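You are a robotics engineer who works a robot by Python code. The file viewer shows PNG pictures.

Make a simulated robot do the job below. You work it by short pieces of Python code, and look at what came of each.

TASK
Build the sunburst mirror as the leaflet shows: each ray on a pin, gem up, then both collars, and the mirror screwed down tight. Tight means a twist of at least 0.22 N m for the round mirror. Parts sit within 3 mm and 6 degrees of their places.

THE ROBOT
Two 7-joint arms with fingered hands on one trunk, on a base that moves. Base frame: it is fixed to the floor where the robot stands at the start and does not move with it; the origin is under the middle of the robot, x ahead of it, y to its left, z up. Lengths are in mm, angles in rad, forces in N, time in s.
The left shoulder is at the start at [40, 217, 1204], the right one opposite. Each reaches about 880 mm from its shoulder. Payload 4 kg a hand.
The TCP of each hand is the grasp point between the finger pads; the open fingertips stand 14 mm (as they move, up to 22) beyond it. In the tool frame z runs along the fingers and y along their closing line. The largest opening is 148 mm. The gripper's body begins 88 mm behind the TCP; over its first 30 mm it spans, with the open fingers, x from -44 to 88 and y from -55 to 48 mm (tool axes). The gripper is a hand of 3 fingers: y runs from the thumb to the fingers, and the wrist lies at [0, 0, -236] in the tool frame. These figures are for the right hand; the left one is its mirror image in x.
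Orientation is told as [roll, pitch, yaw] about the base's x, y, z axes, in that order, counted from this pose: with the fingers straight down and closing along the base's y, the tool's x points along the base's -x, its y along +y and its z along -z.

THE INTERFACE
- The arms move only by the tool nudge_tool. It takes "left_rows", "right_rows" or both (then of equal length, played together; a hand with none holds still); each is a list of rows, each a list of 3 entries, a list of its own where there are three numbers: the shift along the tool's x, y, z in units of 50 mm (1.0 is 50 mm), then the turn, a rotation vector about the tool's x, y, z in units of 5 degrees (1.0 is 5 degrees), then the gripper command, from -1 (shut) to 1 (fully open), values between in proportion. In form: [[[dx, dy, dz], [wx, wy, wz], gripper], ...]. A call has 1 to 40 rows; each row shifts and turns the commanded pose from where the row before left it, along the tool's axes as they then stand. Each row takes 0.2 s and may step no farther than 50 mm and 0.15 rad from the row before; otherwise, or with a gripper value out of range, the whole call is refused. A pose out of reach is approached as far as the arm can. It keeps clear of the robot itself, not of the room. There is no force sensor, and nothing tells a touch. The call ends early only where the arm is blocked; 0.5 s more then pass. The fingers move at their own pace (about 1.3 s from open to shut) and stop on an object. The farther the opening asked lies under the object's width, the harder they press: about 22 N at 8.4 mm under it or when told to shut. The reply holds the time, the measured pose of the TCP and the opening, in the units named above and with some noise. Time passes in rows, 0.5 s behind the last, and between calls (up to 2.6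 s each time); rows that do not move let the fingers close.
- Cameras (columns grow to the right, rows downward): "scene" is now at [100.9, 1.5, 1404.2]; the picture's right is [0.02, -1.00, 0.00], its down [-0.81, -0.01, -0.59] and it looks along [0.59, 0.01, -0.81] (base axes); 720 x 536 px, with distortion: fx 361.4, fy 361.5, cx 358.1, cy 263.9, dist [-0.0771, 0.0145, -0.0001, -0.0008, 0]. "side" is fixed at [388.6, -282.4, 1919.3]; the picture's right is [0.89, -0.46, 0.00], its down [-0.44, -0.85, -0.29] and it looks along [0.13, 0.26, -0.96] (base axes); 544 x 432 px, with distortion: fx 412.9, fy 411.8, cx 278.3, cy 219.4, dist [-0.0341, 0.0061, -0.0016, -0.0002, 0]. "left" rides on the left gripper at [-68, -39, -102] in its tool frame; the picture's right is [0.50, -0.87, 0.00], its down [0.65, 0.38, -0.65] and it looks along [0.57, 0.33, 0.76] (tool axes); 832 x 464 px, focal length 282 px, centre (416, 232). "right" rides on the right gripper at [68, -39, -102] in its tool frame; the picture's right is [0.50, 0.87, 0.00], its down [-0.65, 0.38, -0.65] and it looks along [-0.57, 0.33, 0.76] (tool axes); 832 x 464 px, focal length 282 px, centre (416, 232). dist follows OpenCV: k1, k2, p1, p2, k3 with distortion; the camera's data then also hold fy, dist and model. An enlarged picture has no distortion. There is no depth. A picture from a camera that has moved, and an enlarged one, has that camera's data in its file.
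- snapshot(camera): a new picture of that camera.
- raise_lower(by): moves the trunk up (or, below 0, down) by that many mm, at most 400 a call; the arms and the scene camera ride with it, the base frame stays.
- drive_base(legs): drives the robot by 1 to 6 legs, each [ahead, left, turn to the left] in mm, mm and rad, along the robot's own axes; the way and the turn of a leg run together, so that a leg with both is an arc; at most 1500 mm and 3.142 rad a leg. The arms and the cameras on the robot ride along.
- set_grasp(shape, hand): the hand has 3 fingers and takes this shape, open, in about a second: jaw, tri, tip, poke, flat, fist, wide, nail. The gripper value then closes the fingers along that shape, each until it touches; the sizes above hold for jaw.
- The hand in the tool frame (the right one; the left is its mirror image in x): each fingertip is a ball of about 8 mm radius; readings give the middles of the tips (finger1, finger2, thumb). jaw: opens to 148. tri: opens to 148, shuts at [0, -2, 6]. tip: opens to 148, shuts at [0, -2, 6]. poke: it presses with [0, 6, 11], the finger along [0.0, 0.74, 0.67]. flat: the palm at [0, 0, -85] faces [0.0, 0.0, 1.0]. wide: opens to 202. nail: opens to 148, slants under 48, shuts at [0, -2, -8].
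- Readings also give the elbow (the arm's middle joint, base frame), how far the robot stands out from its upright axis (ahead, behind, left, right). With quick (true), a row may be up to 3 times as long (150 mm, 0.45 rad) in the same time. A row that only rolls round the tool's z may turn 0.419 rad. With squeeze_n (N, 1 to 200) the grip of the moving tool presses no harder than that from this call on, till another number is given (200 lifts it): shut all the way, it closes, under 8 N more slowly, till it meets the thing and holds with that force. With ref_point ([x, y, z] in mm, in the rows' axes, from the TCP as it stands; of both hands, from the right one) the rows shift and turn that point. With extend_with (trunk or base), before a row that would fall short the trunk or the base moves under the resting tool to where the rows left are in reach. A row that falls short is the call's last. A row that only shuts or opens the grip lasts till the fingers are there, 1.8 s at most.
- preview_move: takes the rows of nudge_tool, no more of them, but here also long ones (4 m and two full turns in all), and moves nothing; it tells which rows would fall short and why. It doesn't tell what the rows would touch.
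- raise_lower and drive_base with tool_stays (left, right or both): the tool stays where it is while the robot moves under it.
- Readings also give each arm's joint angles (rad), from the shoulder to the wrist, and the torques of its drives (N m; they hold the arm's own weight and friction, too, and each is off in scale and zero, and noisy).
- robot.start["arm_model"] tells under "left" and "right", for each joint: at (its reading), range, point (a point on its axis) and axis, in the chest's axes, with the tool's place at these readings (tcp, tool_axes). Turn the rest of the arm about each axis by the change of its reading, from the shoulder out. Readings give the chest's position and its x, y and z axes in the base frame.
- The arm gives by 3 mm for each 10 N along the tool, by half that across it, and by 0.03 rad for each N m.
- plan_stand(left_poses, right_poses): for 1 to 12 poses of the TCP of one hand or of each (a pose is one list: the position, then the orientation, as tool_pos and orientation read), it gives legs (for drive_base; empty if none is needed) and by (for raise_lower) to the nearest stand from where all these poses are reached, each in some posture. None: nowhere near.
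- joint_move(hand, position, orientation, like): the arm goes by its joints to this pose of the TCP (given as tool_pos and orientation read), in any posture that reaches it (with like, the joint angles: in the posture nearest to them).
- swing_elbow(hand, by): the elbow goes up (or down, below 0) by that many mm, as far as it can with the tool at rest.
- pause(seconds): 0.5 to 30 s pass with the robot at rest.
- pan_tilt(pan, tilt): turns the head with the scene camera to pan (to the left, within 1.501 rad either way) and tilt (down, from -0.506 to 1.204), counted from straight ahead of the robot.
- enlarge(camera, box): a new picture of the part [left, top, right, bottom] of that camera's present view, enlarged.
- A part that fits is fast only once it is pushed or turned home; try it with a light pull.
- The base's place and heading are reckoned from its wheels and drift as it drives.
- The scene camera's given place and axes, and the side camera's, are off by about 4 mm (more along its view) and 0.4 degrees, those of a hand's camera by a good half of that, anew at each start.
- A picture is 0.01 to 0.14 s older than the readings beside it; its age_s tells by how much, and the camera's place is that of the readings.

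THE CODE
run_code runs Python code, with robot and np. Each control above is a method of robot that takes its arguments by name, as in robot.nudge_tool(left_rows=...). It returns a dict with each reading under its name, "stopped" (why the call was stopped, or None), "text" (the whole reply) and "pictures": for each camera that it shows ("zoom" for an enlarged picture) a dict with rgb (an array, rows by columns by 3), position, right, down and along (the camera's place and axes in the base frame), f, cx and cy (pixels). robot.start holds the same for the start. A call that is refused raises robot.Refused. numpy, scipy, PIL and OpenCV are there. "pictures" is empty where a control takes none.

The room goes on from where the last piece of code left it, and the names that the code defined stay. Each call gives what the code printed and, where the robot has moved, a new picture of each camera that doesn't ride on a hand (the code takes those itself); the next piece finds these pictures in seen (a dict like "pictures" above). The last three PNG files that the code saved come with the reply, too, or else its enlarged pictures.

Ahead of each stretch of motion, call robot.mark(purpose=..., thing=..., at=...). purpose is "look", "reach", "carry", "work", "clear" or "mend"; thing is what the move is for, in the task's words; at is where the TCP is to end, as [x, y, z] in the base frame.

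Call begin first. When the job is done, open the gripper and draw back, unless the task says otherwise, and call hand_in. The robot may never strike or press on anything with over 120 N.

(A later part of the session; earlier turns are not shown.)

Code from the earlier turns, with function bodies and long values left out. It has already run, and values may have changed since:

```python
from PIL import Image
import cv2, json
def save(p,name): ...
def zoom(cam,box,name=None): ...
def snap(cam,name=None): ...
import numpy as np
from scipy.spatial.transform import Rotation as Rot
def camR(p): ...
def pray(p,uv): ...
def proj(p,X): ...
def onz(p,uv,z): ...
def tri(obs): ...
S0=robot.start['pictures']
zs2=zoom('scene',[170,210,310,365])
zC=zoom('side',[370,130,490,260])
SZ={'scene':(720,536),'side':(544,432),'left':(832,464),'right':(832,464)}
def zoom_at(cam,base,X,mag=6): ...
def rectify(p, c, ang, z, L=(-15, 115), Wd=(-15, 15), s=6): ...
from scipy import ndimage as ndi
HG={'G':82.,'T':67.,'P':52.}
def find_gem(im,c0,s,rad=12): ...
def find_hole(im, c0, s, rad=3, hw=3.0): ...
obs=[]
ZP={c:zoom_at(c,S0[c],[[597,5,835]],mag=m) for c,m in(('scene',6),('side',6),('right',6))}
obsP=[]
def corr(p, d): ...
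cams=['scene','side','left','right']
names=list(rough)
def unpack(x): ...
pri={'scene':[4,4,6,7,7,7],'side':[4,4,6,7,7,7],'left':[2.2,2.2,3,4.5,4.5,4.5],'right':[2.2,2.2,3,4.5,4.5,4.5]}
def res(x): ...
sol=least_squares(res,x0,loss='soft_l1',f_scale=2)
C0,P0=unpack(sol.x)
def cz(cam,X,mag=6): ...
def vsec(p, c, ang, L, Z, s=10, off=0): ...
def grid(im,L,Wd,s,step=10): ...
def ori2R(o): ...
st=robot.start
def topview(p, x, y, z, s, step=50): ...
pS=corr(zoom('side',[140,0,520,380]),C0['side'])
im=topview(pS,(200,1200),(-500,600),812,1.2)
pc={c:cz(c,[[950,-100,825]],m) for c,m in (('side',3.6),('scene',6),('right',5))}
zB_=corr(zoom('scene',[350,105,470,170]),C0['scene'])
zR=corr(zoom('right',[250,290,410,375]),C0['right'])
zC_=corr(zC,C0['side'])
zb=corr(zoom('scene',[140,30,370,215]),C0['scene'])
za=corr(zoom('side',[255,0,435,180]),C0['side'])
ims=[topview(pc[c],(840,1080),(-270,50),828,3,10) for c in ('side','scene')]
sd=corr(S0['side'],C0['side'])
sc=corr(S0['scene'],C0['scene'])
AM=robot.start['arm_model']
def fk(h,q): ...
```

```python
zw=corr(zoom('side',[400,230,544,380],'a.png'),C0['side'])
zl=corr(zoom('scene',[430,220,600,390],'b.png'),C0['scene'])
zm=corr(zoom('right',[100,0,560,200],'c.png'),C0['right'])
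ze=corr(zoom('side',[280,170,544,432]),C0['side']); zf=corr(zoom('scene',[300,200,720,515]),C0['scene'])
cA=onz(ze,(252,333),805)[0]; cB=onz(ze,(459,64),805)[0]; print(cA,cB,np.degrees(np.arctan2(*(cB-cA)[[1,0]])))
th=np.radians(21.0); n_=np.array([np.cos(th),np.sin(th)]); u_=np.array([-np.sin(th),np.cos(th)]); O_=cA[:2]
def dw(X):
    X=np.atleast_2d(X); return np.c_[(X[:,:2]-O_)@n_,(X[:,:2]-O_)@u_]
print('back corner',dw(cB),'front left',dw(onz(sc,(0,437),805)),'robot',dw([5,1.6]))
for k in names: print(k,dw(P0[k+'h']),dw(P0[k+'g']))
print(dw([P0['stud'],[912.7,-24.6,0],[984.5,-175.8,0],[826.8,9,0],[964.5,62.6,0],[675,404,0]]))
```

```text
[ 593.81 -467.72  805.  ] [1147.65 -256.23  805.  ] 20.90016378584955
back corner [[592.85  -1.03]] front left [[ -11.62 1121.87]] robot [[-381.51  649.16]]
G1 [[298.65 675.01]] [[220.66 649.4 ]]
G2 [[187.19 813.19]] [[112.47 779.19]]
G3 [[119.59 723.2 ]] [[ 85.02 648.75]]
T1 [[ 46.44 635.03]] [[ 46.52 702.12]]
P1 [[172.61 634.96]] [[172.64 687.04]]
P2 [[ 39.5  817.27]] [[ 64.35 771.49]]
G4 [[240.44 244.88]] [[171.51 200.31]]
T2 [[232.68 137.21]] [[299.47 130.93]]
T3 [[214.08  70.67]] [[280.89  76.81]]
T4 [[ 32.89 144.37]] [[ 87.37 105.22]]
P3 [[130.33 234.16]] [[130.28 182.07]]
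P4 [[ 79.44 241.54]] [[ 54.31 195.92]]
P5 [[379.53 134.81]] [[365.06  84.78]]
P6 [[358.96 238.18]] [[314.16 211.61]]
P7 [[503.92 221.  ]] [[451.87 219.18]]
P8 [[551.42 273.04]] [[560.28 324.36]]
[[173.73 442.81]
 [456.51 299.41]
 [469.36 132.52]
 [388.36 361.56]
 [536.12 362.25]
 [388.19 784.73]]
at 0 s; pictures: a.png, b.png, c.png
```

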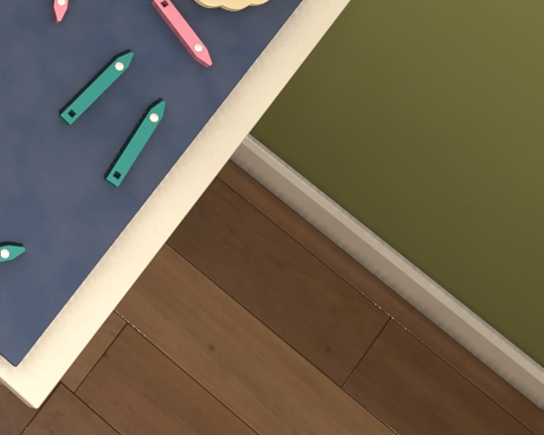

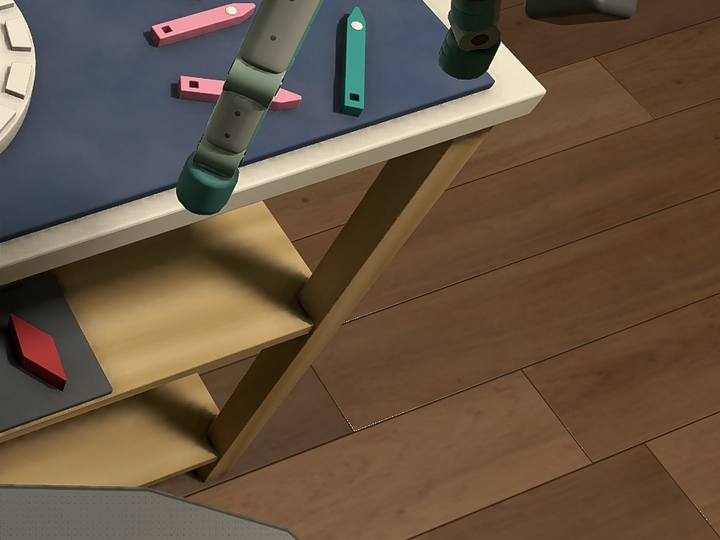

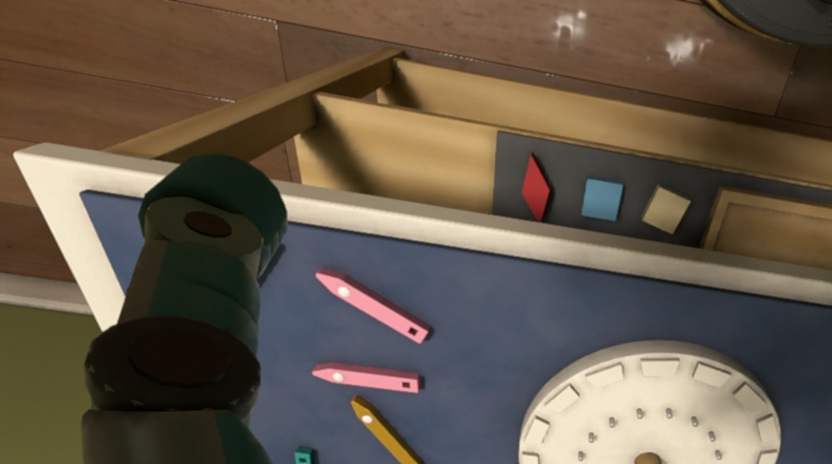

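```python
print('baseboard foot',dw(onz(zw,[(232,161),(544,407)],0)))
for z in (60,80,100): print('baseboard top back',z,dw(onz(zw,[(251,135),(544,372)],z)))
for n,a,b in [('leg foot',(207,482),(404,52)),('low shelf',(216,459),(394,59)),('up shelf',(312,325),(315,94))]:
    X,e=tri([(zl,a),(zm,b)]); print(n,X,dw(X),e)
print('leg foot z0',dw(onz(zl,(207,482),0)))
zq=corr(zoom('side',[0,170,330,432]),C0['side'])
for n,a,b in [('col1',(243,287),(258,199)),('col2',(312,308),(263,240)),('col3',(383,373),(252,275))]:
    print(n,tri([(zf,a),(zq,b)]))
for z in (950,1000): print(z,onz(zf,[(0,282),(243,287),(312,308),(383,373),(436,490)],z).round(0).tolist())
X=onz(zq,[(383,240),(379,290),(350,335),(300,360),(368,195),(330,157)],200); print(X,np.hypot(X[:,0]-5,X[:,1]-1.6))
for k in ('P8','P7'):
    H=P0[k+'h'];G=P0[k+'g'];a=np.arctan2(*(G-H)[[1,0]]);c=H+(G-H)*40/52
    print(k,robot.plan_stand(right_poses=[[c[0],c[1],822,0,0,float(a)]])['text'])
zoom('side',[180,10,290,110],'a.png')
zoom('scene',[470,0,650,200],'b.png')
p=cz('left',[P0['P1h'],P0['P1g']],6)
c=grid(rectify(p,P0['P1h'],np.radians(111.0),817.04,L=(-15,80),Wd=(-12,12),s=12)[0],(-15,80),(-12,12),12,5)
p=cz('scene',[P0['T1h'],P0['T1g']],6)
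d=grid(rectify(p,P0['T1h'],np.radians(110.9),817.04,L=(-5,90),Wd=(-12,12),s=12)[0],(-5,90),(-12,12),12,5)
Image.fromarray(np.vstack([c,d])).save('c.png')
```

```text
baseboard foot [[ 607.49 -184.55]
 [ 613.78 -758.17]]
baseboard top back 60 [[ 638.97 -170.1 ]
 [ 634.22 -701.46]]
baseboard top back 80 [[ 630.77 -165.64]
 [ 626.07 -691.29]]
baseboard top back 100 [[ 622.57 -161.19]
 [ 617.92 -681.11]]
leg foot [ 591.98 -427.7     8.67] [[12.63 38.02]] [np.float64(2.6335433734939118), np.float64(2.6335433734939784)]
low shelf [ 599.22 -426.91   67.14] [[19.67 36.16]] [np.float64(0.5983667961283556), np.float64(0.5983667961283828)]
up shelf [ 593.06 -420.84  442.21] [[16.1  44.03]] [np.float64(0.010771769359173495), np.float64(0.010771769359335699)]
leg foot z0 [[12.2  33.16]]
col1 (array([ 210.89,  -77.54, 1082.35]), [np.float64(2.0963327266508784), np.float64(2.096332726650866)])
col2 (array([ 199.05, -121.37, 1073.56]), [np.float64(3.0731498231673777), np.float64(3.073149823167369)])
col3 (array([ 168.16, -154.21, 1066.65]), [np.float64(1.1995816817632994), np.float64(1.1995816817632725)])
950 [[255.0, 82.0, 950.0], [255.0, -114.0, 950.0], [240.0, -166.0, 950.0], [193.0, -209.0, 950.0], [122.0, -223.0, 950.0]]
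1000 [[238.0, 73.0, 1000.0], [238.0, -101.0, 1000.0], [224.0, -147.0, 1000.0], [183.0, -185.0, 1000.0], [120.0, -198.0, 1000.0]]
[[ 264.47  -95.88  200.  ]
 [ 204.29 -199.95  200.  ]
 [  97.61 -261.81  200.  ]
 [ -32.16 -258.02  200.  ]
 [ 278.45   23.57  200.  ]
 [ 231.89  158.54  200.  ]] [277.18 283.45 279.22 262.27 274.33 275.88]
P8 legs: None
by: None
P7 legs: [[225.0, -300.0, 0.0], [0.0, 0.0, 1.571]]
by: -100.0
at 0 s; pictures: scene, side, a.png, b.png, c.png
```

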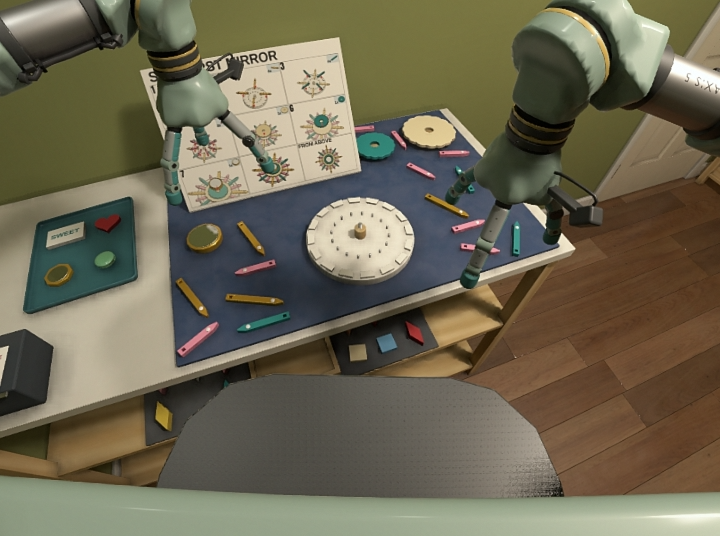

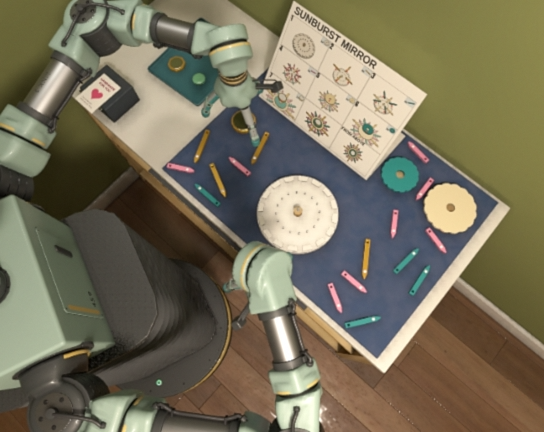

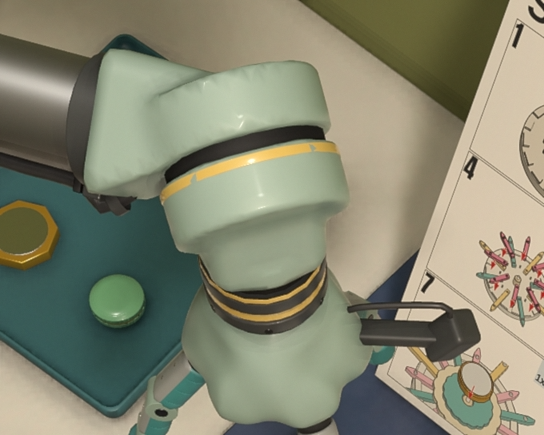

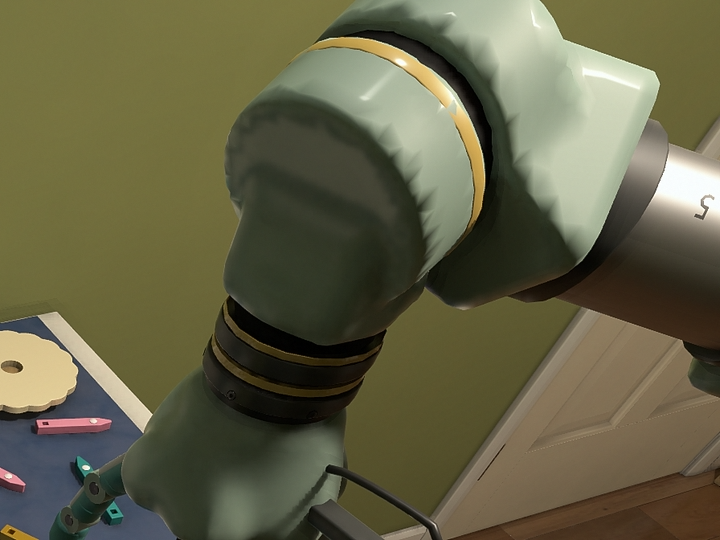

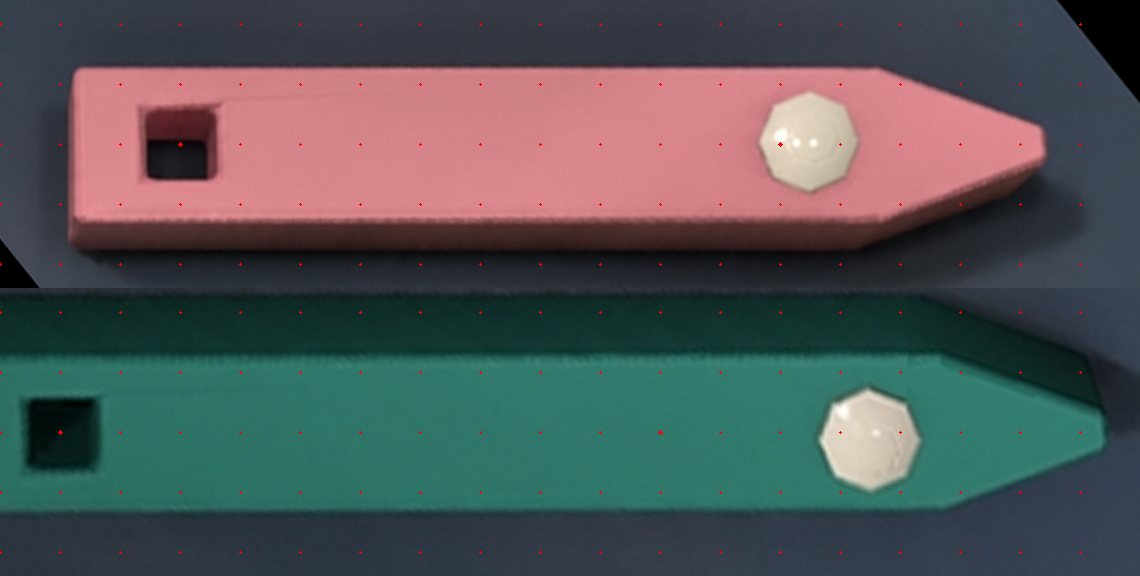

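```python
def Rz(a): return Rot.from_euler('z',a).as_matrix()
def Ryaw(a): return Rz(a)@np.diag([-1.,1,-1])
def ik(h,q,T,R,qref=None,it=200,free7=True):
    q=np.array(q,float); rg=np.array(AM[h]['range']).copy()
    if free7: rg[6]=[-20,20]
    if qref is None: qref=np.array(AM[h]['at'])
    for _ in range(it):
        t,Rc,pts,ax=fk(h,q)
        e=np.r_[(T-t)/200,Rot.from_matrix(R@Rc.T).as_rotvec()]
        J=np.vstack([np.cross(ax,t-pts).T/200,ax.T])
        Ji=J.T@np.linalg.inv(J@J.T+1e-3*np.eye(6))
        g=(qref-q)*np.array([1,0,1,0,0,0,0])*0.2
        dq=Ji@e+(np.eye(7)-np.linalg.pinv(J)@J)@g
        m=np.abs(dq).max(); q=np.clip(q+dq*min(1,0.2/max(m,1e-9)),rg[:,0],rg[:,1])
        if m<1e-4: break
    t,Rc,pts,_=fk(h,q)
    return q,np.linalg.norm(T-t),pts
def stand(d0,w0,theta): 
    xy=O_+d0*n_+w0*u_; return np.array([xy[0],xy[1],th+np.radians(theta)])
def tochest(sta,cz_,X,R=None):
    Rb=Rz(sta[2]); T=Rb.T@(np.array(X)-[sta[0],sta[1],cz_]); return T,(None if R is None else Rb.T@R)
RAY={k:[P0[k+'h'][:2].copy(),np.arctan2(*(P0[k+'g']-P0[k+'h'])[[1,0]])] for k in names}
PC=P0['stud'][:2].copy(); PH=sol.x[28]
def dirv(a): return np.array([np.cos(a),np.sin(a)])
sta=stand(-270,445,10); print(sta)
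def q7(h,xy,a,sta,cz_=1170,z=825):
    yaw=a if h=='right' else a+np.pi
    T,R=tochest(sta,cz_,[xy[0],xy[1],z],Ryaw(sta[2]))
    q,e,pts=ik(h,AM[h]['at'],T,R)
    v=q[6]+(-1 if h=='right' else 1)*(yaw-sta[2])
    return (v+np.pi)%(2*np.pi)-np.pi,e,q
for k in names:
    h='left' if RAY[k][0][1]>100 else 'right'
    v,e,q=q7(h,RAY[k][0]+40*dirv(RAY[k][1]),RAY[k][1],sta); print(k,h,round(np.degrees(v)),round(e,1),q[:6])
for i in range(16):
    a=PH+i*np.pi/8; o=[q7(h,PC+100*dirv(a),a,sta) for h in ('left','right')]
    print(i,round(np.degrees(a)),[(round(np.degrees(v)),round(e,1)) for v,e,q in o])
```

```text
[ 182.27 -149.04    0.54]
G1 left -53 0.0 [ 1.47  0.38 -1.78  1.33 -2.06  1.56]
G2 left -47 0.0 [ 1.49  0.85 -1.81  1.77 -2.13  1.53]
G3 left 18 0.0 [ 1.48  0.7  -1.84  2.05 -2.25  1.57]
T1 left -128 0.0 [ 1.46  0.74 -1.86  2.26 -2.35  1.6 ]
P1 left -146 0.0 [ 1.49  0.57 -1.81  1.76 -2.15  1.55]
P2 left 60 0.0 [ 1.47  1.   -1.85  2.14 -2.27  1.55]
G4 right -88 0.0 [ 1.28  1.   -1.56  1.94 -2.31  1.7 ]
T2 right 109 0.0 [ 1.3   1.05 -1.53  1.6  -2.21  1.65]
T3 right 92 0.0 [ 1.29  1.18 -1.55  1.61 -2.16  1.6 ]
T4 right 164 0.0 [ 1.23  1.47 -1.67  2.37 -2.37  1.54]
P3 right -137 0.0 [ 1.26  1.17 -1.6   2.22 -2.37  1.67]
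P4 right -97 0.0 [ 1.21  1.21 -1.65  2.46 -2.49  1.7 ]
P5 right -174 0.0 [ 1.31  0.84 -1.46  1.   -2.19  1.7 ]
P6 right -107 0.0 [ 1.31  0.8  -1.49  1.39 -2.26  1.72]
P7 right -119 22.3 [ 1.38  0.25 -1.43  0.11 -2.2   1.66]
P8 right -8 104.8 [ 1.39  0.11 -1.56  0.09 -2.04  1.56]
0 -3 [(93, np.float64(0.0)), (152, np.float64(0.0))]
1 20 [(115, np.float64(0.0)), (129, np.float64(0.0))]
2 42 [(140, np.float64(0.0)), (108, np.float64(0.0))]
3 65 [(167, np.float64(0.0)), (89, np.float64(0.0))]
4 87 [(-164, np.float64(0.0)), (73, np.float64(0.0))]
5 110 [(-135, np.float64(0.0)), (58, np.float64(0.0))]
6 132 [(-104, np.float64(0.0)), (43, np.float64(0.0))]
7 155 [(-74, np.float64(0.0)), (26, np.float64(0.0))]
8 177 [(-44, np.float64(0.0)), (8, np.float64(0.0))]
9 200 [(-18, np.float64(0.0)), (-14, np.float64(0.0))]
10 222 [(4, np.float64(0.0)), (-39, np.float64(0.0))]
11 245 [(22, np.float64(0.0)), (-68, np.float64(0.0))]
12 267 [(37, np.float64(0.0)), (-97, np.float64(0.0))]
13 290 [(50, np.float64(0.0)), (-127, np.float64(0.0))]
14 312 [(62, np.float64(0.0)), (-156, np.float64(0.0))]
15 335 [(76, np.float64(0.0)), (177, np.float64(0.0))]
at 0 s; pictures: none, as the robot has not moved
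```

```python
sta=stand(-288,445,10); print(sta)
cur=np.array(robot.start['robot x, y, heading'])
def leg_to(cur,tgt):
    dth=tgt[2]-cur[2]; D=Rz(-cur[2]-dth/2)[:2,:2]@(tgt[:2]-cur[:2])
    k=1 if abs(dth)<1e-6 else (dth/2)/np.sin(dth/2)
    return [float(D[0]*k),float(D[1]*k),float(dth)]
leg=leg_to(cur,sta); print(leg)
Tl=Rz(sta[2]-cur[2])@(np.array(robot.start['left_tool_pos'])-[cur[0],cur[1],0])+[sta[0],sta[1],0]; print(Tl,dw(Tl))
robot.mark(purpose='reach',thing='gold rays',at=[float(v) for v in Tl])
last=robot.drive_base(legs=[leg]); print(last['text'])
```

```text
[ 165.46 -155.49    0.54]
[114.75864393708883, -196.30975456610153, 0.5480520681182421]
[ 510.46  329.96 1043.9 ] [[208.05 774.57]]
clock: 2.1
left_tool_pos: [503.1, 344.8, 1043.3]
left_orientation: [-0.004, 0.0, 0.568]
left_width: 147.9
left_shape: jaw
left_fingertips: [[-71.2, 40.8, 6.1], [70.7, 40.9, 6.0], [-0.4, -81.9, 6.8]]
left_joint angles: [1.761, 0.675, -1.632, 1.513, -2.091, 2.002, -1.396]
left_joint torques: [14.07, -1.25, 8.63, -1.55, 0.04, -0.09, -0.12]
left_elbow: [221.9, 386.6, 1261.2]
right_tool_pos: [608.4, -70.7, 1041.8]
right_orientation: [-0.001, 0.001, 0.567]
right_width: 147.8
right_shape: jaw
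right_fingertips: [[71.6, 41.0, 6.1], [-71.3, 40.2, 5.8], [-0.5, -83.0, 5.2]]
right_joint angles: [1.592, 0.709, -1.332, 2.086, -2.229, 2.229, 2.169]
right_joint torques: [15.36, 0.74, 6.69, -1.54, -0.11, -0.03, 0.07]
right_elbow: [680.9, -335.3, 1217.7]
trunk travel left (down, up): [-375.0, 131.0]
robot x, y, heading: [163.8, -149.7, 0.57]
stands out: [645.0, 276.0, 493.0, 500.0]
chest position: [168.4, -146.8, 1203.2]
chest axes: [[0.8435, 0.5371, -0.0034], [-0.5371, 0.8435, -0.0013], [0.0021, 0.0029, 1.0]]
head pan, tilt: [0.017, 0.935]
at 2 s; pictures: scene, side
```

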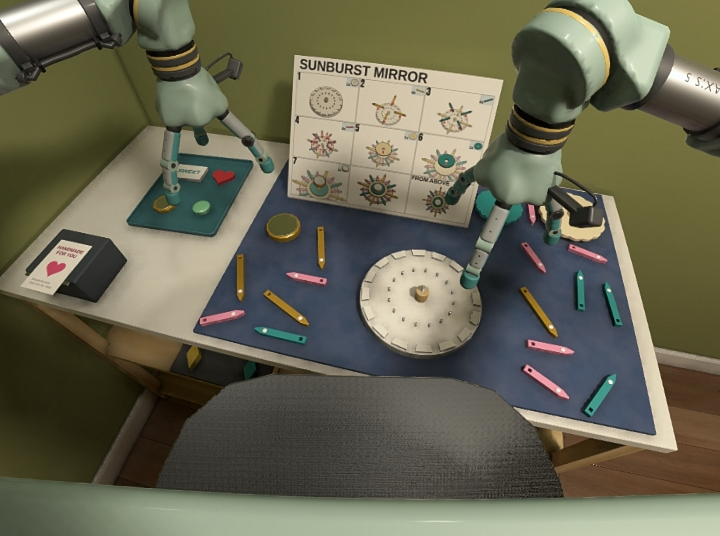

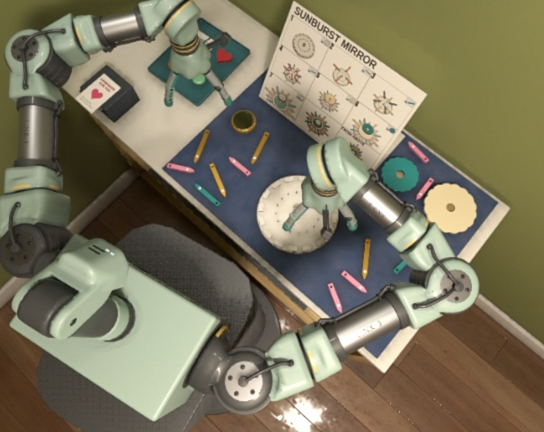

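```python
zoom('scene',[285,50,405,140],'a.png'); zoom('scene',[285,125,430,220],'b.png')
S1={c:snap(c) for c in ('scene','left','right')}
def measure_ray(p,k,H,a,z,s=6,show=False,rad=12):
    im,back=rectify(p,H,a,z,L=(-25,115),Wd=(-20,20),s=s)
    g=find_gem(im,((25+HG[k[0]])*s,20*s),s,rad); out={}; v=im.copy()
    if g and 38<g[2]<68:
        out[k+'g']=proj(p,back(g[0],g[1]))[0]; cv2.circle(v,(int(g[0]),int(g[1])),5,(255,0,0),-1)
        try:
            h=find_hole(im,(g[0]-HG[k[0]]*s,g[1]),s)
            if h[2]>0.5:
                out[k+'h']=proj(p,back(h[0],h[1]))[0]; cv2.rectangle(v,(int(h[0]-18),int(h[1]-18)),(int(h[0]+18),int(h[1]+18)),(255,255,255),2)
        except Exception as e: pass
    return out,cv2.resize(v,(280,80),interpolation=cv2.INTER_AREA)
def inview(p,cam,X,m=5):
    X=np.atleast_2d(X); uv=proj(p,X); W_,H_=SZ[cam]
    return ((X-p['position'])@p['along']>20).all() and (uv[:,0]>m).all() and (uv[:,0]<W_-m).all() and (uv[:,1]>m).all() and (uv[:,1]<H_-m).all()
obs1=[];tiles=[]
for k in names:
    X=[P0[k+'h'],P0[k+'g']]
    for cam in S1:
        if inview(S1[cam],cam,X):
            p=zoom_at(cam,S1[cam],X,6 if cam=='scene' else 4.5)
            o,v=measure_ray(corr(p,C0[cam]),k,RAY[k][0],RAY[k][1],817)
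            for n,uv in o.items(): obs1.append((cam,p,n,uv))
            if o: cv2.putText(v,k+cam,(2,12),0,0.4,(255,255,0),1); tiles.append(v)
def mosaic(tiles,n=5):
    tiles=list(tiles)+[np.zeros_like(tiles[0])]*((-len(tiles))%n)
    return np.vstack([np.hstack(tiles[i:i+n]) for i in range(0,len(tiles),n)])
Image.fromarray(mosaic(tiles)).save('c.png')
```

```text
at 2 s; pictures: a.png, b.png, c.png
```

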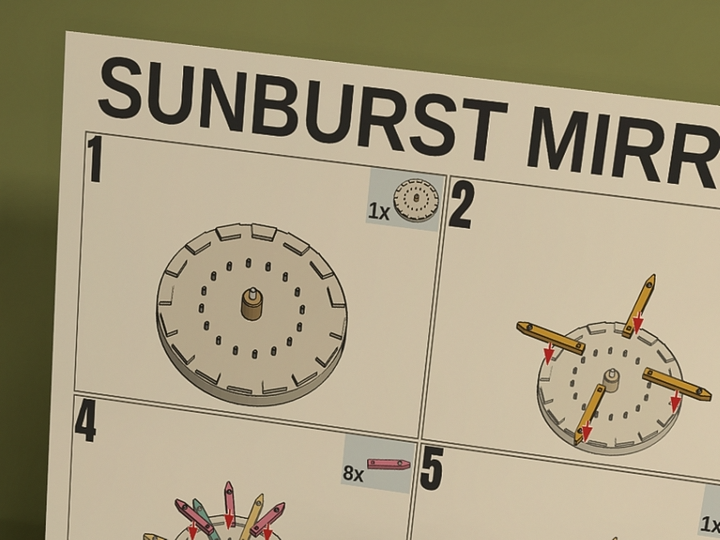

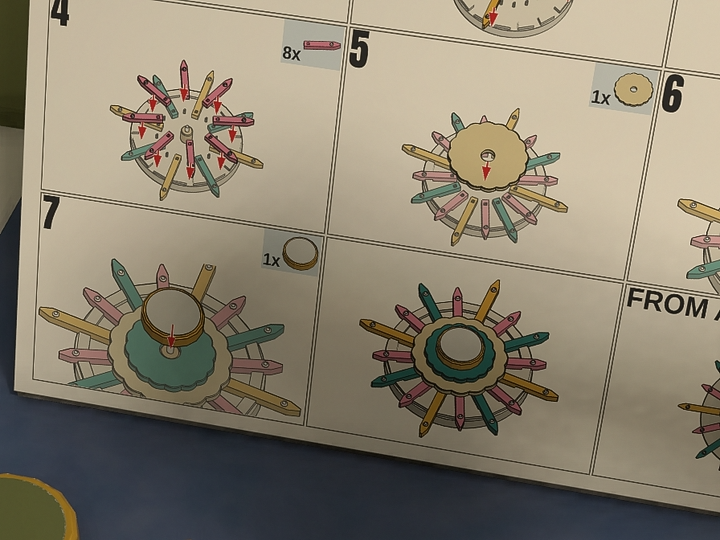

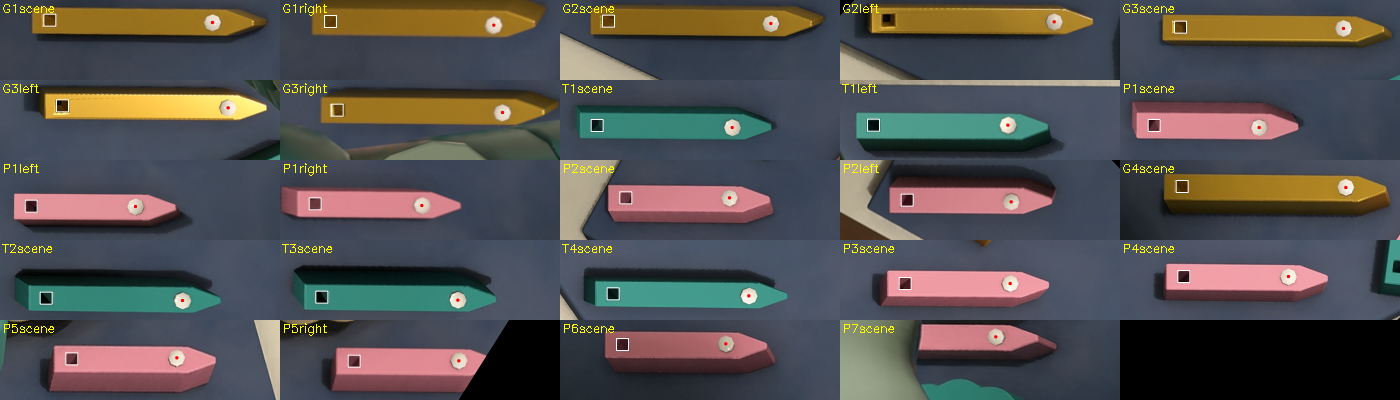

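```python
print([ (c,p['position']) for c,p,n,uv in obs1[:14:2]])
PINR=2.3;PINH=8.2
def hullpts(uv,n=48):
    h=cv2.convexHull(uv.astype(np.float32)).reshape(-1,2).astype(float)
    h=np.vstack([h,h[:1]]); L=np.r_[0,np.cumsum(np.linalg.norm(np.diff(h,axis=0),axis=1))]
    t=(np.arange(n)+.5)/n*L[-1]; P=np.c_[np.interp(t,L,h[:,0]),np.interp(t,L,h[:,1])]
    i=np.clip(np.searchsorted(L,t)-1,0,len(h)-2); T=h[i+1]-h[i]; T/=np.linalg.norm(T,axis=1)[:,None]
    N=np.c_[T[:,1],-T[:,0]]; N*=np.sign(np.sum(N*(P-P.mean(0)),axis=1))[:,None]
    return P,N
def circ(c,r,z,n=32):
    a=np.arange(n)*2*np.pi/n; return np.c_[c[0]+r*np.cos(a),c[1]+r*np.sin(a),np.full(n,z)]
def samp(g,P): return ndi.map_coordinates(g,[P[...,1],P[...,0]],order=1,mode='nearest')
def gray(p):
    if '_g' not in p: p['_g']=cv2.GaussianBlur(np.log(p['rgb'].astype(np.float32)@np.array([.5,.4,.1],np.float32)+8),(0,0),0.7)
    return p['_g']
def find_pin(p,X,rad=3.0):
    pts=np.vstack([circ(X,PINR,X[2]-PINH),circ(X,PINR,X[2]-0.9),circ(X,PINR-0.8,X[2])])
    P,N=hullpts(proj(p,pts)); k=p['f']/((X-p['position'])@p['along'])
    Hh,Ww=p['rgb'].shape[:2]
    if P.min()<rad*k*0.5 or P[:,0].max()>Ww-rad*k*0.5 or P[:,1].max()>Hh-rad*k*0.5: return None
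    g=gray(p); e=max(1.0,0.3*k); c=np.zeros(2)
    for r,n in ((rad*k,25),(rad*k/10,11)):
        a=np.linspace(-r,r,n); D=np.stack(np.meshgrid(a,a),-1).reshape(-1,1,2)+c
        v=np.clip(samp(g,P+D+e*N)-samp(g,P+D-e*N),-0.1,0.35).mean(1); c=D[v.argmax(),0]
    return proj(p,X)[0]+c,float(v.max()),P+c
def find_pins(p,P,idx=range(16),rad=3.0,thr=0.17,vis=None):
    out={}
    for i in idx:
        X=P['pin%d'%i]
        if (X-p['position'])@p['along']<20: continue
        f=find_pin(p,X,rad)
        if f is None: continue
        if vis is not None:
            cv2.polylines(vis,[np.round(f[2]*16).astype(np.int32)],True,(0,200,0) if f[1]>thr else (255,0,0),1,cv2.LINE_AA,4); cv2.putText(vis,'%d:%.2f'%(i,f[1]),(int(f[0][0])+8,int(f[0][1])-8),0,0.4,(255,0,0),1)
        if f[1]>thr: out['pin%d'%i]=f[0]
    return out
vs=[]; obsP=[o for o in obsP if o[2]=='stud']
for c in ('scene','right','side'):
    q=corr(ZP[c],C0[c]); v=q['rgb'].copy(); o=find_pins(q,P0,vis=v,rad=2); vs.append(cv2.copyMakeBorder(v,0,540-v.shape[0],0,0,0))
    print(c,len(o),np.mean([o[n]-proj(q,P0[n])[0] for n in o],axis=0))
    obsP+=[(c,ZP[c],n,uv) for n,uv in o.items()]
Image.fromarray(np.hstack(vs[:2])).save('a.png')
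```

```text
[('scene', array([ 247.7,  -94.5, 1404.4])), ('right', array([ 572. , -140. , 1145.3])), ('scene', array([ 247.7,  -94.5, 1404.4])), ('left', array([ 582.5,  348.8, 1146.3])), ('scene', array([ 247.7,  -94.5, 1404.4])), ('left', array([ 582.5,  348.8, 1146.3])), ('right', array([ 572. , -140. , 1145.3]))]
scene 16 [ 0.06 -0.36]
right 16 [-0.02  0.58]
side 9 [0.46 0.19]
at 2 s; pictures: a.png
```

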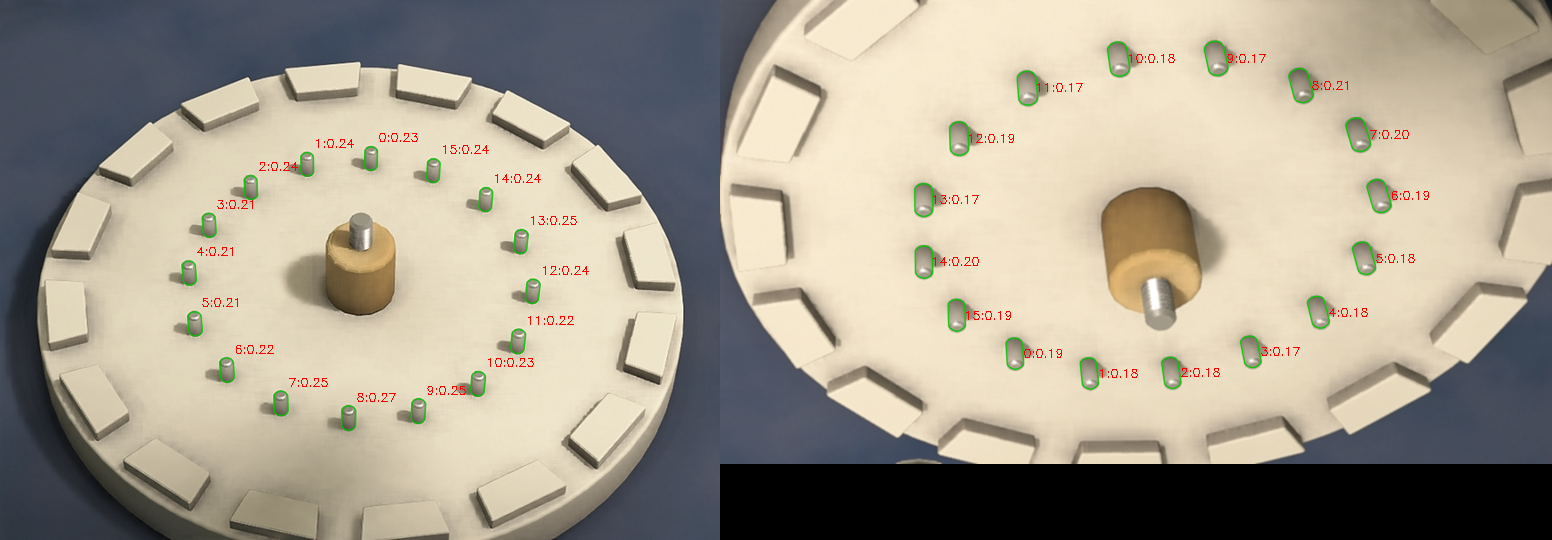

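```python
SHOTS=[]
def add_shot(cam,stand_,items):
    # items: (pic,name,uv); all pictures of one camera pose
    if not items: return None
    p=items[0][0]; R=camR(p)
    d=np.array([R@pray(q,uv)[0] for q,n,uv in items])
    s=dict(cam=cam,stand=stand_,pos=np.array(p['position'],float),R=R,names=[n for q,n,uv in items],n=d[:,:2]/d[:,2:],f=np.array([q['f'] for q,n,uv in items]),d=np.zeros(6))
    SHOTS.append(s); return s
for c in cams: add_shot(c,0,[(p,n,uv) for cc,p,n,uv in obs+obsP if cc==c])
for c in S1: add_shot(c,1,[(p,n,uv) for cc,p,n,uv in obs1 if cc==c])
M=dict(mount={c:C0[c].copy() for c in cams},stand={0:np.zeros(3),1:np.zeros(3)},glob=np.array([817.0,0.87,597.3,7.9,PH,835.5,862.75]),ray={k:np.r_[RAY[k][0],RAY[k][1]] for k in names})
REF=1; PIV=np.array([597.,8.,0])
def points(M):
    zt,dg,cx,cy,ph,zp,zs_=M['glob']; P={'stud':np.array([cx,cy,zs_])}
    for i in range(16): a=ph+i*np.pi/8; P['pin%d'%i]=np.array([cx+60*np.cos(a),cy+60*np.sin(a),zp])
    for k,(X,Y,a) in M['ray'].items():
        L=HG[k[0]]; z=zt if len(k)==2 else zp-PINH+9.5
        P[k+'h']=np.array([X,Y,z]);P[k+'g']=np.array([X+L*np.cos(a),Y+L*np.sin(a),z+dg])
    return P
def rv(v):
    t=np.linalg.norm(v); K=np.array([[0,-v[2],v[1]],[v[2],0,-v[0]],[-v[1],v[0],0]])
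    return np.eye(3)+K+K@K/2 if t<1e-4 else np.eye(3)+np.sin(t)/t*K+(1-np.cos(t))/t/t*K@K
def campose(pos,R,d,st_):
    pos=pos+R.T@d[:3]; R=rv(d[3:]/1000).T@R
    Q=rv(np.array([0,0,st_[2]/1000])); return Q@(pos-PIV)+PIV+[st_[0],st_[1],0],R@Q.T
SN={'scene':[.5,.5,.5,1.5,1.5,1.5],'side':[.01]*6,'left':[.6,.6,.6,3,3,3],'right':[.6,.6,.6,3,3,3]}
def shot_res(s,P,mount,st_,d):
    pos,R=campose(s['pos'],s['R'],mount+d,st_)
    c=(np.array([P[n] for n in s['names']])-pos)@R.T
    sig=np.hypot(0.15,0.5*c[:,2]/s['f'])
    return np.r_[((c[:,:2]/c[:,2:]-s['n'])*(c[:,2]/sig)[:,None]).ravel(),d/SN[s['cam']]]
def BA(verbose=True):
    import copy
    from scipy.sparse import lil_matrix
    sts=[k for k in M['stand'] if k!=REF]; rk=list(M['ray'])
    x0=np.concatenate([M['mount'][c] for c in cams]+[M['stand'][k] for k in sts]+[M['glob']]+[M['ray'][k] for k in rk]+[s['d'] for s in SHOTS])
    o1=24;o2=o1+3*len(sts);o3=o2+7;o4=o3+3*len(rk)
    def un(x):
        m=dict(mount={c:x[6*i:6*i+6] for i,c in enumerate(cams)},stand={k:x[o1+3*i:o1+3*i+3] for i,k in enumerate(sts)},glob=x[o2:o3],ray={k:x[o3+3*i:o3+3*i+3] for i,k in enumerate(rk)})
        m['stand'][REF]=np.zeros(3); return m,x[o4:].reshape(-1,6)
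    def f(x,only=None):
        m,D=un(x);P=points(m)
        r=[shot_res(s,P,m['mount'][s['cam']],m['stand'][s['stand']],D[i]) for i,s in enumerate(SHOTS)]
        return np.concatenate(r+[m['mount'][c]/pri[c] for c in cams]+[m['stand'][k]/[30,30,50] for k in sts]+[(m['ray'][k]-x0[o3+3*i:o3+3*i+3])/[30,30,.5] for i,k in enumerate(rk)])
    ends=np.cumsum([0]+[2*len(s['names'])+6 for s in SHOTS])
    x=x0.copy()
    for it in range(5):
        r=f(x); J=np.zeros((len(r),len(x)))
        for j in range(o4):
            y=x.copy();y[j]+=1e-5;J[:,j]=(f(y)-r)/1e-5
        for j in range(6):
            y=x.copy();y[o4+j::6]+=1e-5;dr=(f(y)-r)/1e-5
            for i in range(len(SHOTS)): J[ends[i]:ends[i+1],o4+6*i+j]=dr[ends[i]:ends[i+1]]
        w=1/(1+(r/2.5)**2) if it>0 else np.ones(len(r))
        Hs=J.T@(J*w[:,None]); dx=-np.linalg.solve(Hs+1e-9*np.eye(len(x)),J.T@(w*r)); x+=dx
        if np.abs(dx).max()<0.01 and it>0: break
    m,D=un(x); M.update(m)
    for s,d in zip(SHOTS,D): s['d']=d.copy()
    r=f(x)
    if verbose:
        sd_=np.sqrt(np.diag(np.linalg.inv(Hs)))
        print('rms',r[:ends[-1]].std().round(2),'max',np.abs(r[:ends[-1]]).max().round(1))
        for i,c in enumerate(cams): print(c,M['mount'][c],'+-',sd_[6*i:6*i+6])
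        print('stand',M['stand'],'glob',M['glob'],np.degrees(M['glob'][4]).round(2),'+-',sd_[o2:o3])
    return points(M)
P=BA()
for s in SHOTS: print(s['cam'],s['stand'],len(s['names']),s['d'])
STAND=1
def fix(p,cam,d=np.zeros(6),stand_=None):
    pos,R=campose(np.array(p['position'],float),camR(p),M['mount'][cam]+d,M['stand'][0 if cam=='side' else (STAND if stand_ is None else stand_)])
    q=dict(p);q['position']=pos;q['right'],q['down'],q['along']=R;return q
```

```text
rms 0.29 max 1.9
scene [-1.57  3.06  2.96  5.39  0.64 -4.88] +- [1.71 1.6  1.78 1.27 1.94 2.36]
side [ 1.1  -2.19  1.    3.92 -0.84  3.35] +- [1.99 2.23 1.86 1.71 1.46 2.6 ]
left [ 0.71  1.56 -1.01 -1.56 -2.08  2.38] +- [1.54 1.71 1.78 2.45 2.72 2.69]
right [-0.41  0.31  2.16 -1.79 -0.55 -3.48] +- [1.5  1.52 1.79 2.06 2.44 2.58]
stand {0: array([  3.72,  -7.83, -12.06]), 1: array([0., 0., 0.])} glob [817.86   0.84 601.15   0.24  -0.06 836.46 863.52] -3.32 +- [1.75 0.08 1.56 1.56 0.   1.75 1.76]
scene 0 43 [-0.17 -0.03 -0.03  0.11 -0.37 -0.51]
side 0 42 [ 0. -0.  0.  0. -0.  0.]
left 0 12 [-0.08  0.16 -0.5  -0.92  0.44 -0.65]
right 0 36 [-0.1  -0.07 -0.47 -0.52  1.12 -0.06]
scene 1 29 [0.15 0.07 0.05 0.12 0.4  0.29]
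left 1 9 [ 0.13 -0.05  0.45  0.23 -1.38  1.75]
right 1 8 [ 0.07  0.1   0.58 -0.26 -1.39 -1.4 ]
at 2 s; pictures: none, as the robot has not moved
```

```python
HANDS=('left','right')
def meas(h,r=None):
    r=r or last; return np.array(r[h+'_tool_pos'],float),ori2R(r[h+'_orientation'])
def yawof(R): return np.arctan2(-R[1,0],-R[0,0])
def wrap(a): return (a+np.pi)%(2*np.pi)-np.pi
def pose2R(v): # x,y,z,yaw,tx,ty (lean: rotation vector about the base's x and y)
    return rv(np.array([v[4],v[5],0.]))@Ryaw(v[3])
def R2pose(T,R,near=0):
    z=-R[:,2]; ax=np.cross([0,0,1.],z); s=np.linalg.norm(ax); w=ax*(np.arcsin(s)/s if s>1e-9 else 1)
    y=yawof(rv(w).T@R); return np.r_[T,near+wrap(y-near),w[:2]]
CMD={h:R2pose(*meas(h)) for h in HANDS}; GR={h:1.0 for h in HANDS}
def w2g(w,full=148.): return float(np.clip(2*w/full-1,-1,1))
def ease(n,kind='both'):
    k=np.arange(n)+1.0; r=min(3,(n+1)/2)
    v=np.ones(n)
    if kind in('both','in'): v=np.minimum(v,k/r)
    if kind in('both','out'): v=np.minimum(v,(n+1-k)/r)
    return np.cumsum(v)/v.sum()
def line(a,b,g0,g1,step=35,turn=0.145,kind='both',nmin=1):
    a=np.array(a,float);b=np.array(b,float);n=nmin
    while True:
        t=ease(n,kind); m=np.diff(np.r_[0,t]).max()
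        if m*np.linalg.norm((b-a)[:3])<=step and m*np.linalg.norm((b-a)[3:])<=turn: break
        n+=1
    return [(a+(b-a)*s,g0+(g1-g0)*s) for s in t]
def arc(a,b,g0,g1,ztop,up=18,down=14,step=40,turn=0.145,gspan=(0.15,0.8)):
    # rise, travel and sink in one flowing path; sideways motion starts 'up' mm above the start
    a=np.array(a,float);b=np.array(b,float); n=3
    while True:
        t=ease(n); out=[]
        for s in t:
            v=a+(b-a)*s
            z0=min(ztop,a[2]+up); zz=np.interp(s,[0,0.2,0.75,1],[z0,ztop,ztop,b[2]]); v[2]=zz
            out.append((v,g0+(g1-g0)*np.clip((s-gspan[0])/(gspan[1]-gspan[0]),0,1)))
        pre=[]
        if up>0 and ztop>a[2]+1:
            z0=min(ztop,a[2]+up)
            for f in ((0.2,0.55,1.0) if up>10 else (1.0,)):
                v=a.copy();v[2]=a[2]+(z0-a[2])*f;pre.append((v,g0))
        allp=np.array([a]+[v for v,g in pre+out]); d=np.diff(allp,axis=0)
        if np.linalg.norm(d[:,:3],axis=1).max()<=step and np.linalg.norm(d[:,3:],axis=1).max()<=turn: return pre+out
        n+=1
def torows(h,path):
    rows=[];c=CMD[h]
    for v,g in path:
        R=pose2R(c); d=R.T@(v[:3]-c[:3])/50; w=Rot.from_matrix(R.T@pose2R(v)).as_rotvec()/np.radians(5)
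        d[np.abs(d)<1e-9]=0; w[np.abs(w)<1e-9]=0
        rows.append([d.tolist(),w.tolist(),float(np.clip(g,-1,1))]); c=v
    return rows
def report(hs=HANDS):
    for h in hs:
        m=R2pose(*meas(h),near=CMD[h][3]); e=m-CMD[h]
        print(h,'t=%.0f'%last['clock'],m[:3].round(1),'yaw %.1f'%np.degrees(m[3]),'err',e[:3].round(1),(e[3:]*1000).round(0),'w',last[h+'_width'],'q',np.array(last[h+'_joint angles']).round(2))
def go(left=None,right=None,quiet=False,**kw):
    global last
    paths={h:list(p) for h,p in (('left',left),('right',right)) if p}
    n=max(len(p) for p in paths.values())
    for p in paths.values(): p+=[p[-1]]*(n-len(p))
    for i in range(0,n,40):
        args={h+'_rows':torows(h,p[i:i+40]) for h,p in paths.items()}
        last=robot.nudge_tool(**args,**kw)
        for h,p in paths.items(): CMD[h]=p[i:i+40][-1][0].copy(); GR[h]=p[i:i+40][-1][1]
        if last['stopped']:
            print('STOPPED',last['text']); raise RuntimeError('stopped')
    if not quiet: report(list(paths))
    return last
def prev(**paths):
    return robot.preview_move(**{h+'_rows':torows(h,p[:40]) for h,p in paths.items()})['text']
def yaw_for(h,a,xy):
    # yaw with the hole on the camera's side, on the branch that joint 7 allows
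    y=a if h=='right' else a+np.pi
    sta=np.array(last['robot x, y, heading']); q0=np.array(last[h+'_joint angles'])
    T,R=tochest(sta,last['chest position'][2],[xy[0],xy[1],830],Ryaw(CMD[h][3]))
    q,e,_=ik(h,q0,T,R,qref=q0); sg=-1 if h=='right' else 1
    v=wrap(q[6]+sg*(y-CMD[h][3])); return CMD[h][3]+sg*(v-q[6]),v,e
YOFF=-4.75; GC=40.
def grasp_pose(h,H,a,z,c=GC):
    xy=np.array(H[:2])+c*dirv(a); y,v,e=yaw_for(h,a,xy)
    xy=xy-Ryaw(y)[:2,1]*YOFF
    if abs(v)>2.9 or e>0.5: print('WARN q7',np.degrees(v),'reach',e)
    return np.r_[xy,z,y,0,0]
ZMAT=M['glob'][0]-9.2
GPRE=w2g(38)
tl=grasp_pose('left',M['ray']['G1'][:2],M['ray']['G1'][2],ZMAT+14+40); tr=grasp_pose('right',M['ray']['G4'][:2],M['ray']['G4'][2],ZMAT+14+40)
print(tl,tr,CMD)
pl=line(CMD['left'],tl,1,GPRE,step=25); pr=line(CMD['right'],tr,1,GPRE)
pr=[(v,max(GPRE,1+(GPRE-1)*(i+1)/10)) for i,(v,g) in enumerate(pr)]
print(len(pl),len(pr),prev(left=pl),prev(right=pr))
```

```text
[603.19 239.91 862.66   0.67   0.     0.  ] [ 712.19 -196.66  862.66    4.07    0.      0.  ] {'left': array([ 503.1 ,  344.8 , 1043.3 ,    0.57,   -0.  ,   -0.  ]), 'right': array([ 608.4 ,  -70.7 , 1041.8 ,    0.57,   -0.  ,    0.  ])}
12 27 every row is in reach
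left fingertips at the last pose, as now bent (base frame): [[634.0, 316.0, 858.0], [523.0, 228.0, 858.0], [655.0, 176.0, 858.0]] every row is in reach
right fingertips at the last pose, as now bent (base frame): [[789.0, -163.0, 857.0], [704.0, -277.0, 857.0], [648.0, -146.0, 857.0]]
at 2 s; pictures: scene, side
```

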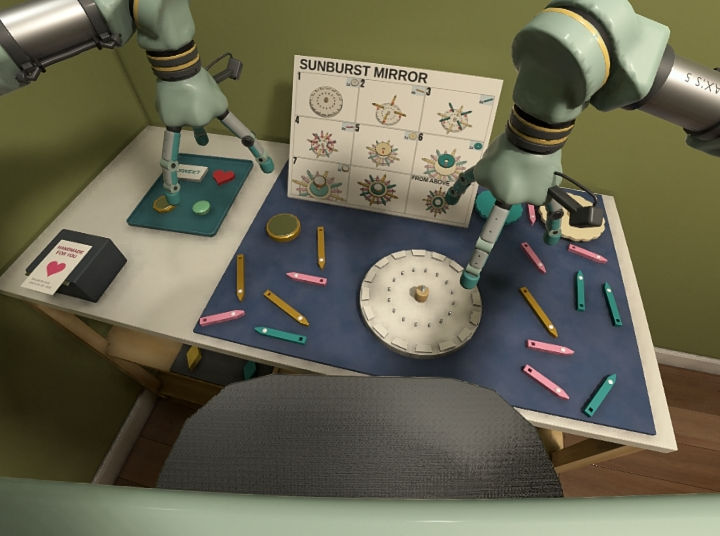

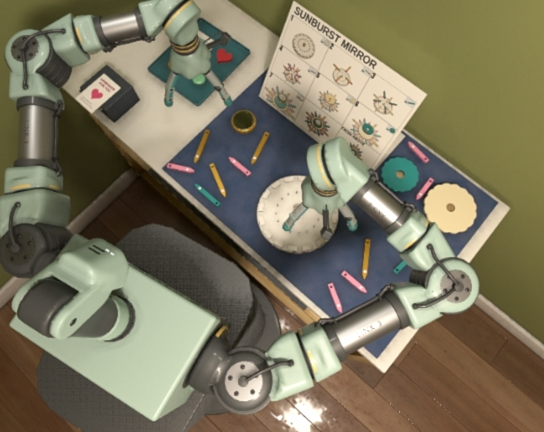

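```python
robot.mark(purpose='reach',thing='gold rays',at=tl[:3].tolist())
go(left=pl,right=pr)
for h in HANDS: print(h,last[h+'_fingertips'])
a=snap('left','a.png'); b=snap('right','b.png')
```

```text
left t=9 [603.6 240.3 865.8] yaw 38.7 err [0.4 0.4 3.1] [4. 2. 4.] w 36.9 q [ 1.41  0.32 -1.62  1.26 -2.22  1.72 -1.03]
right t=9 [ 712.8 -196.   863.9] yaw 233.1 err [0.6 0.7 1.2] [-1. -0.  5.] w 37.2 q [ 1.62  1.03 -1.99  1.93 -2.09  1.43 -1.44]
left [[-23.2, 12.7, 5.7], [23.1, 13.1, 6.5], [-0.1, -27.7, 6.1]]
right [[22.7, 14.0, 5.5], [-23.5, 14.6, 5.4], [0.3, -26.2, 5.2]]
at 9 s; pictures: scene, side, a.png, b.png
```

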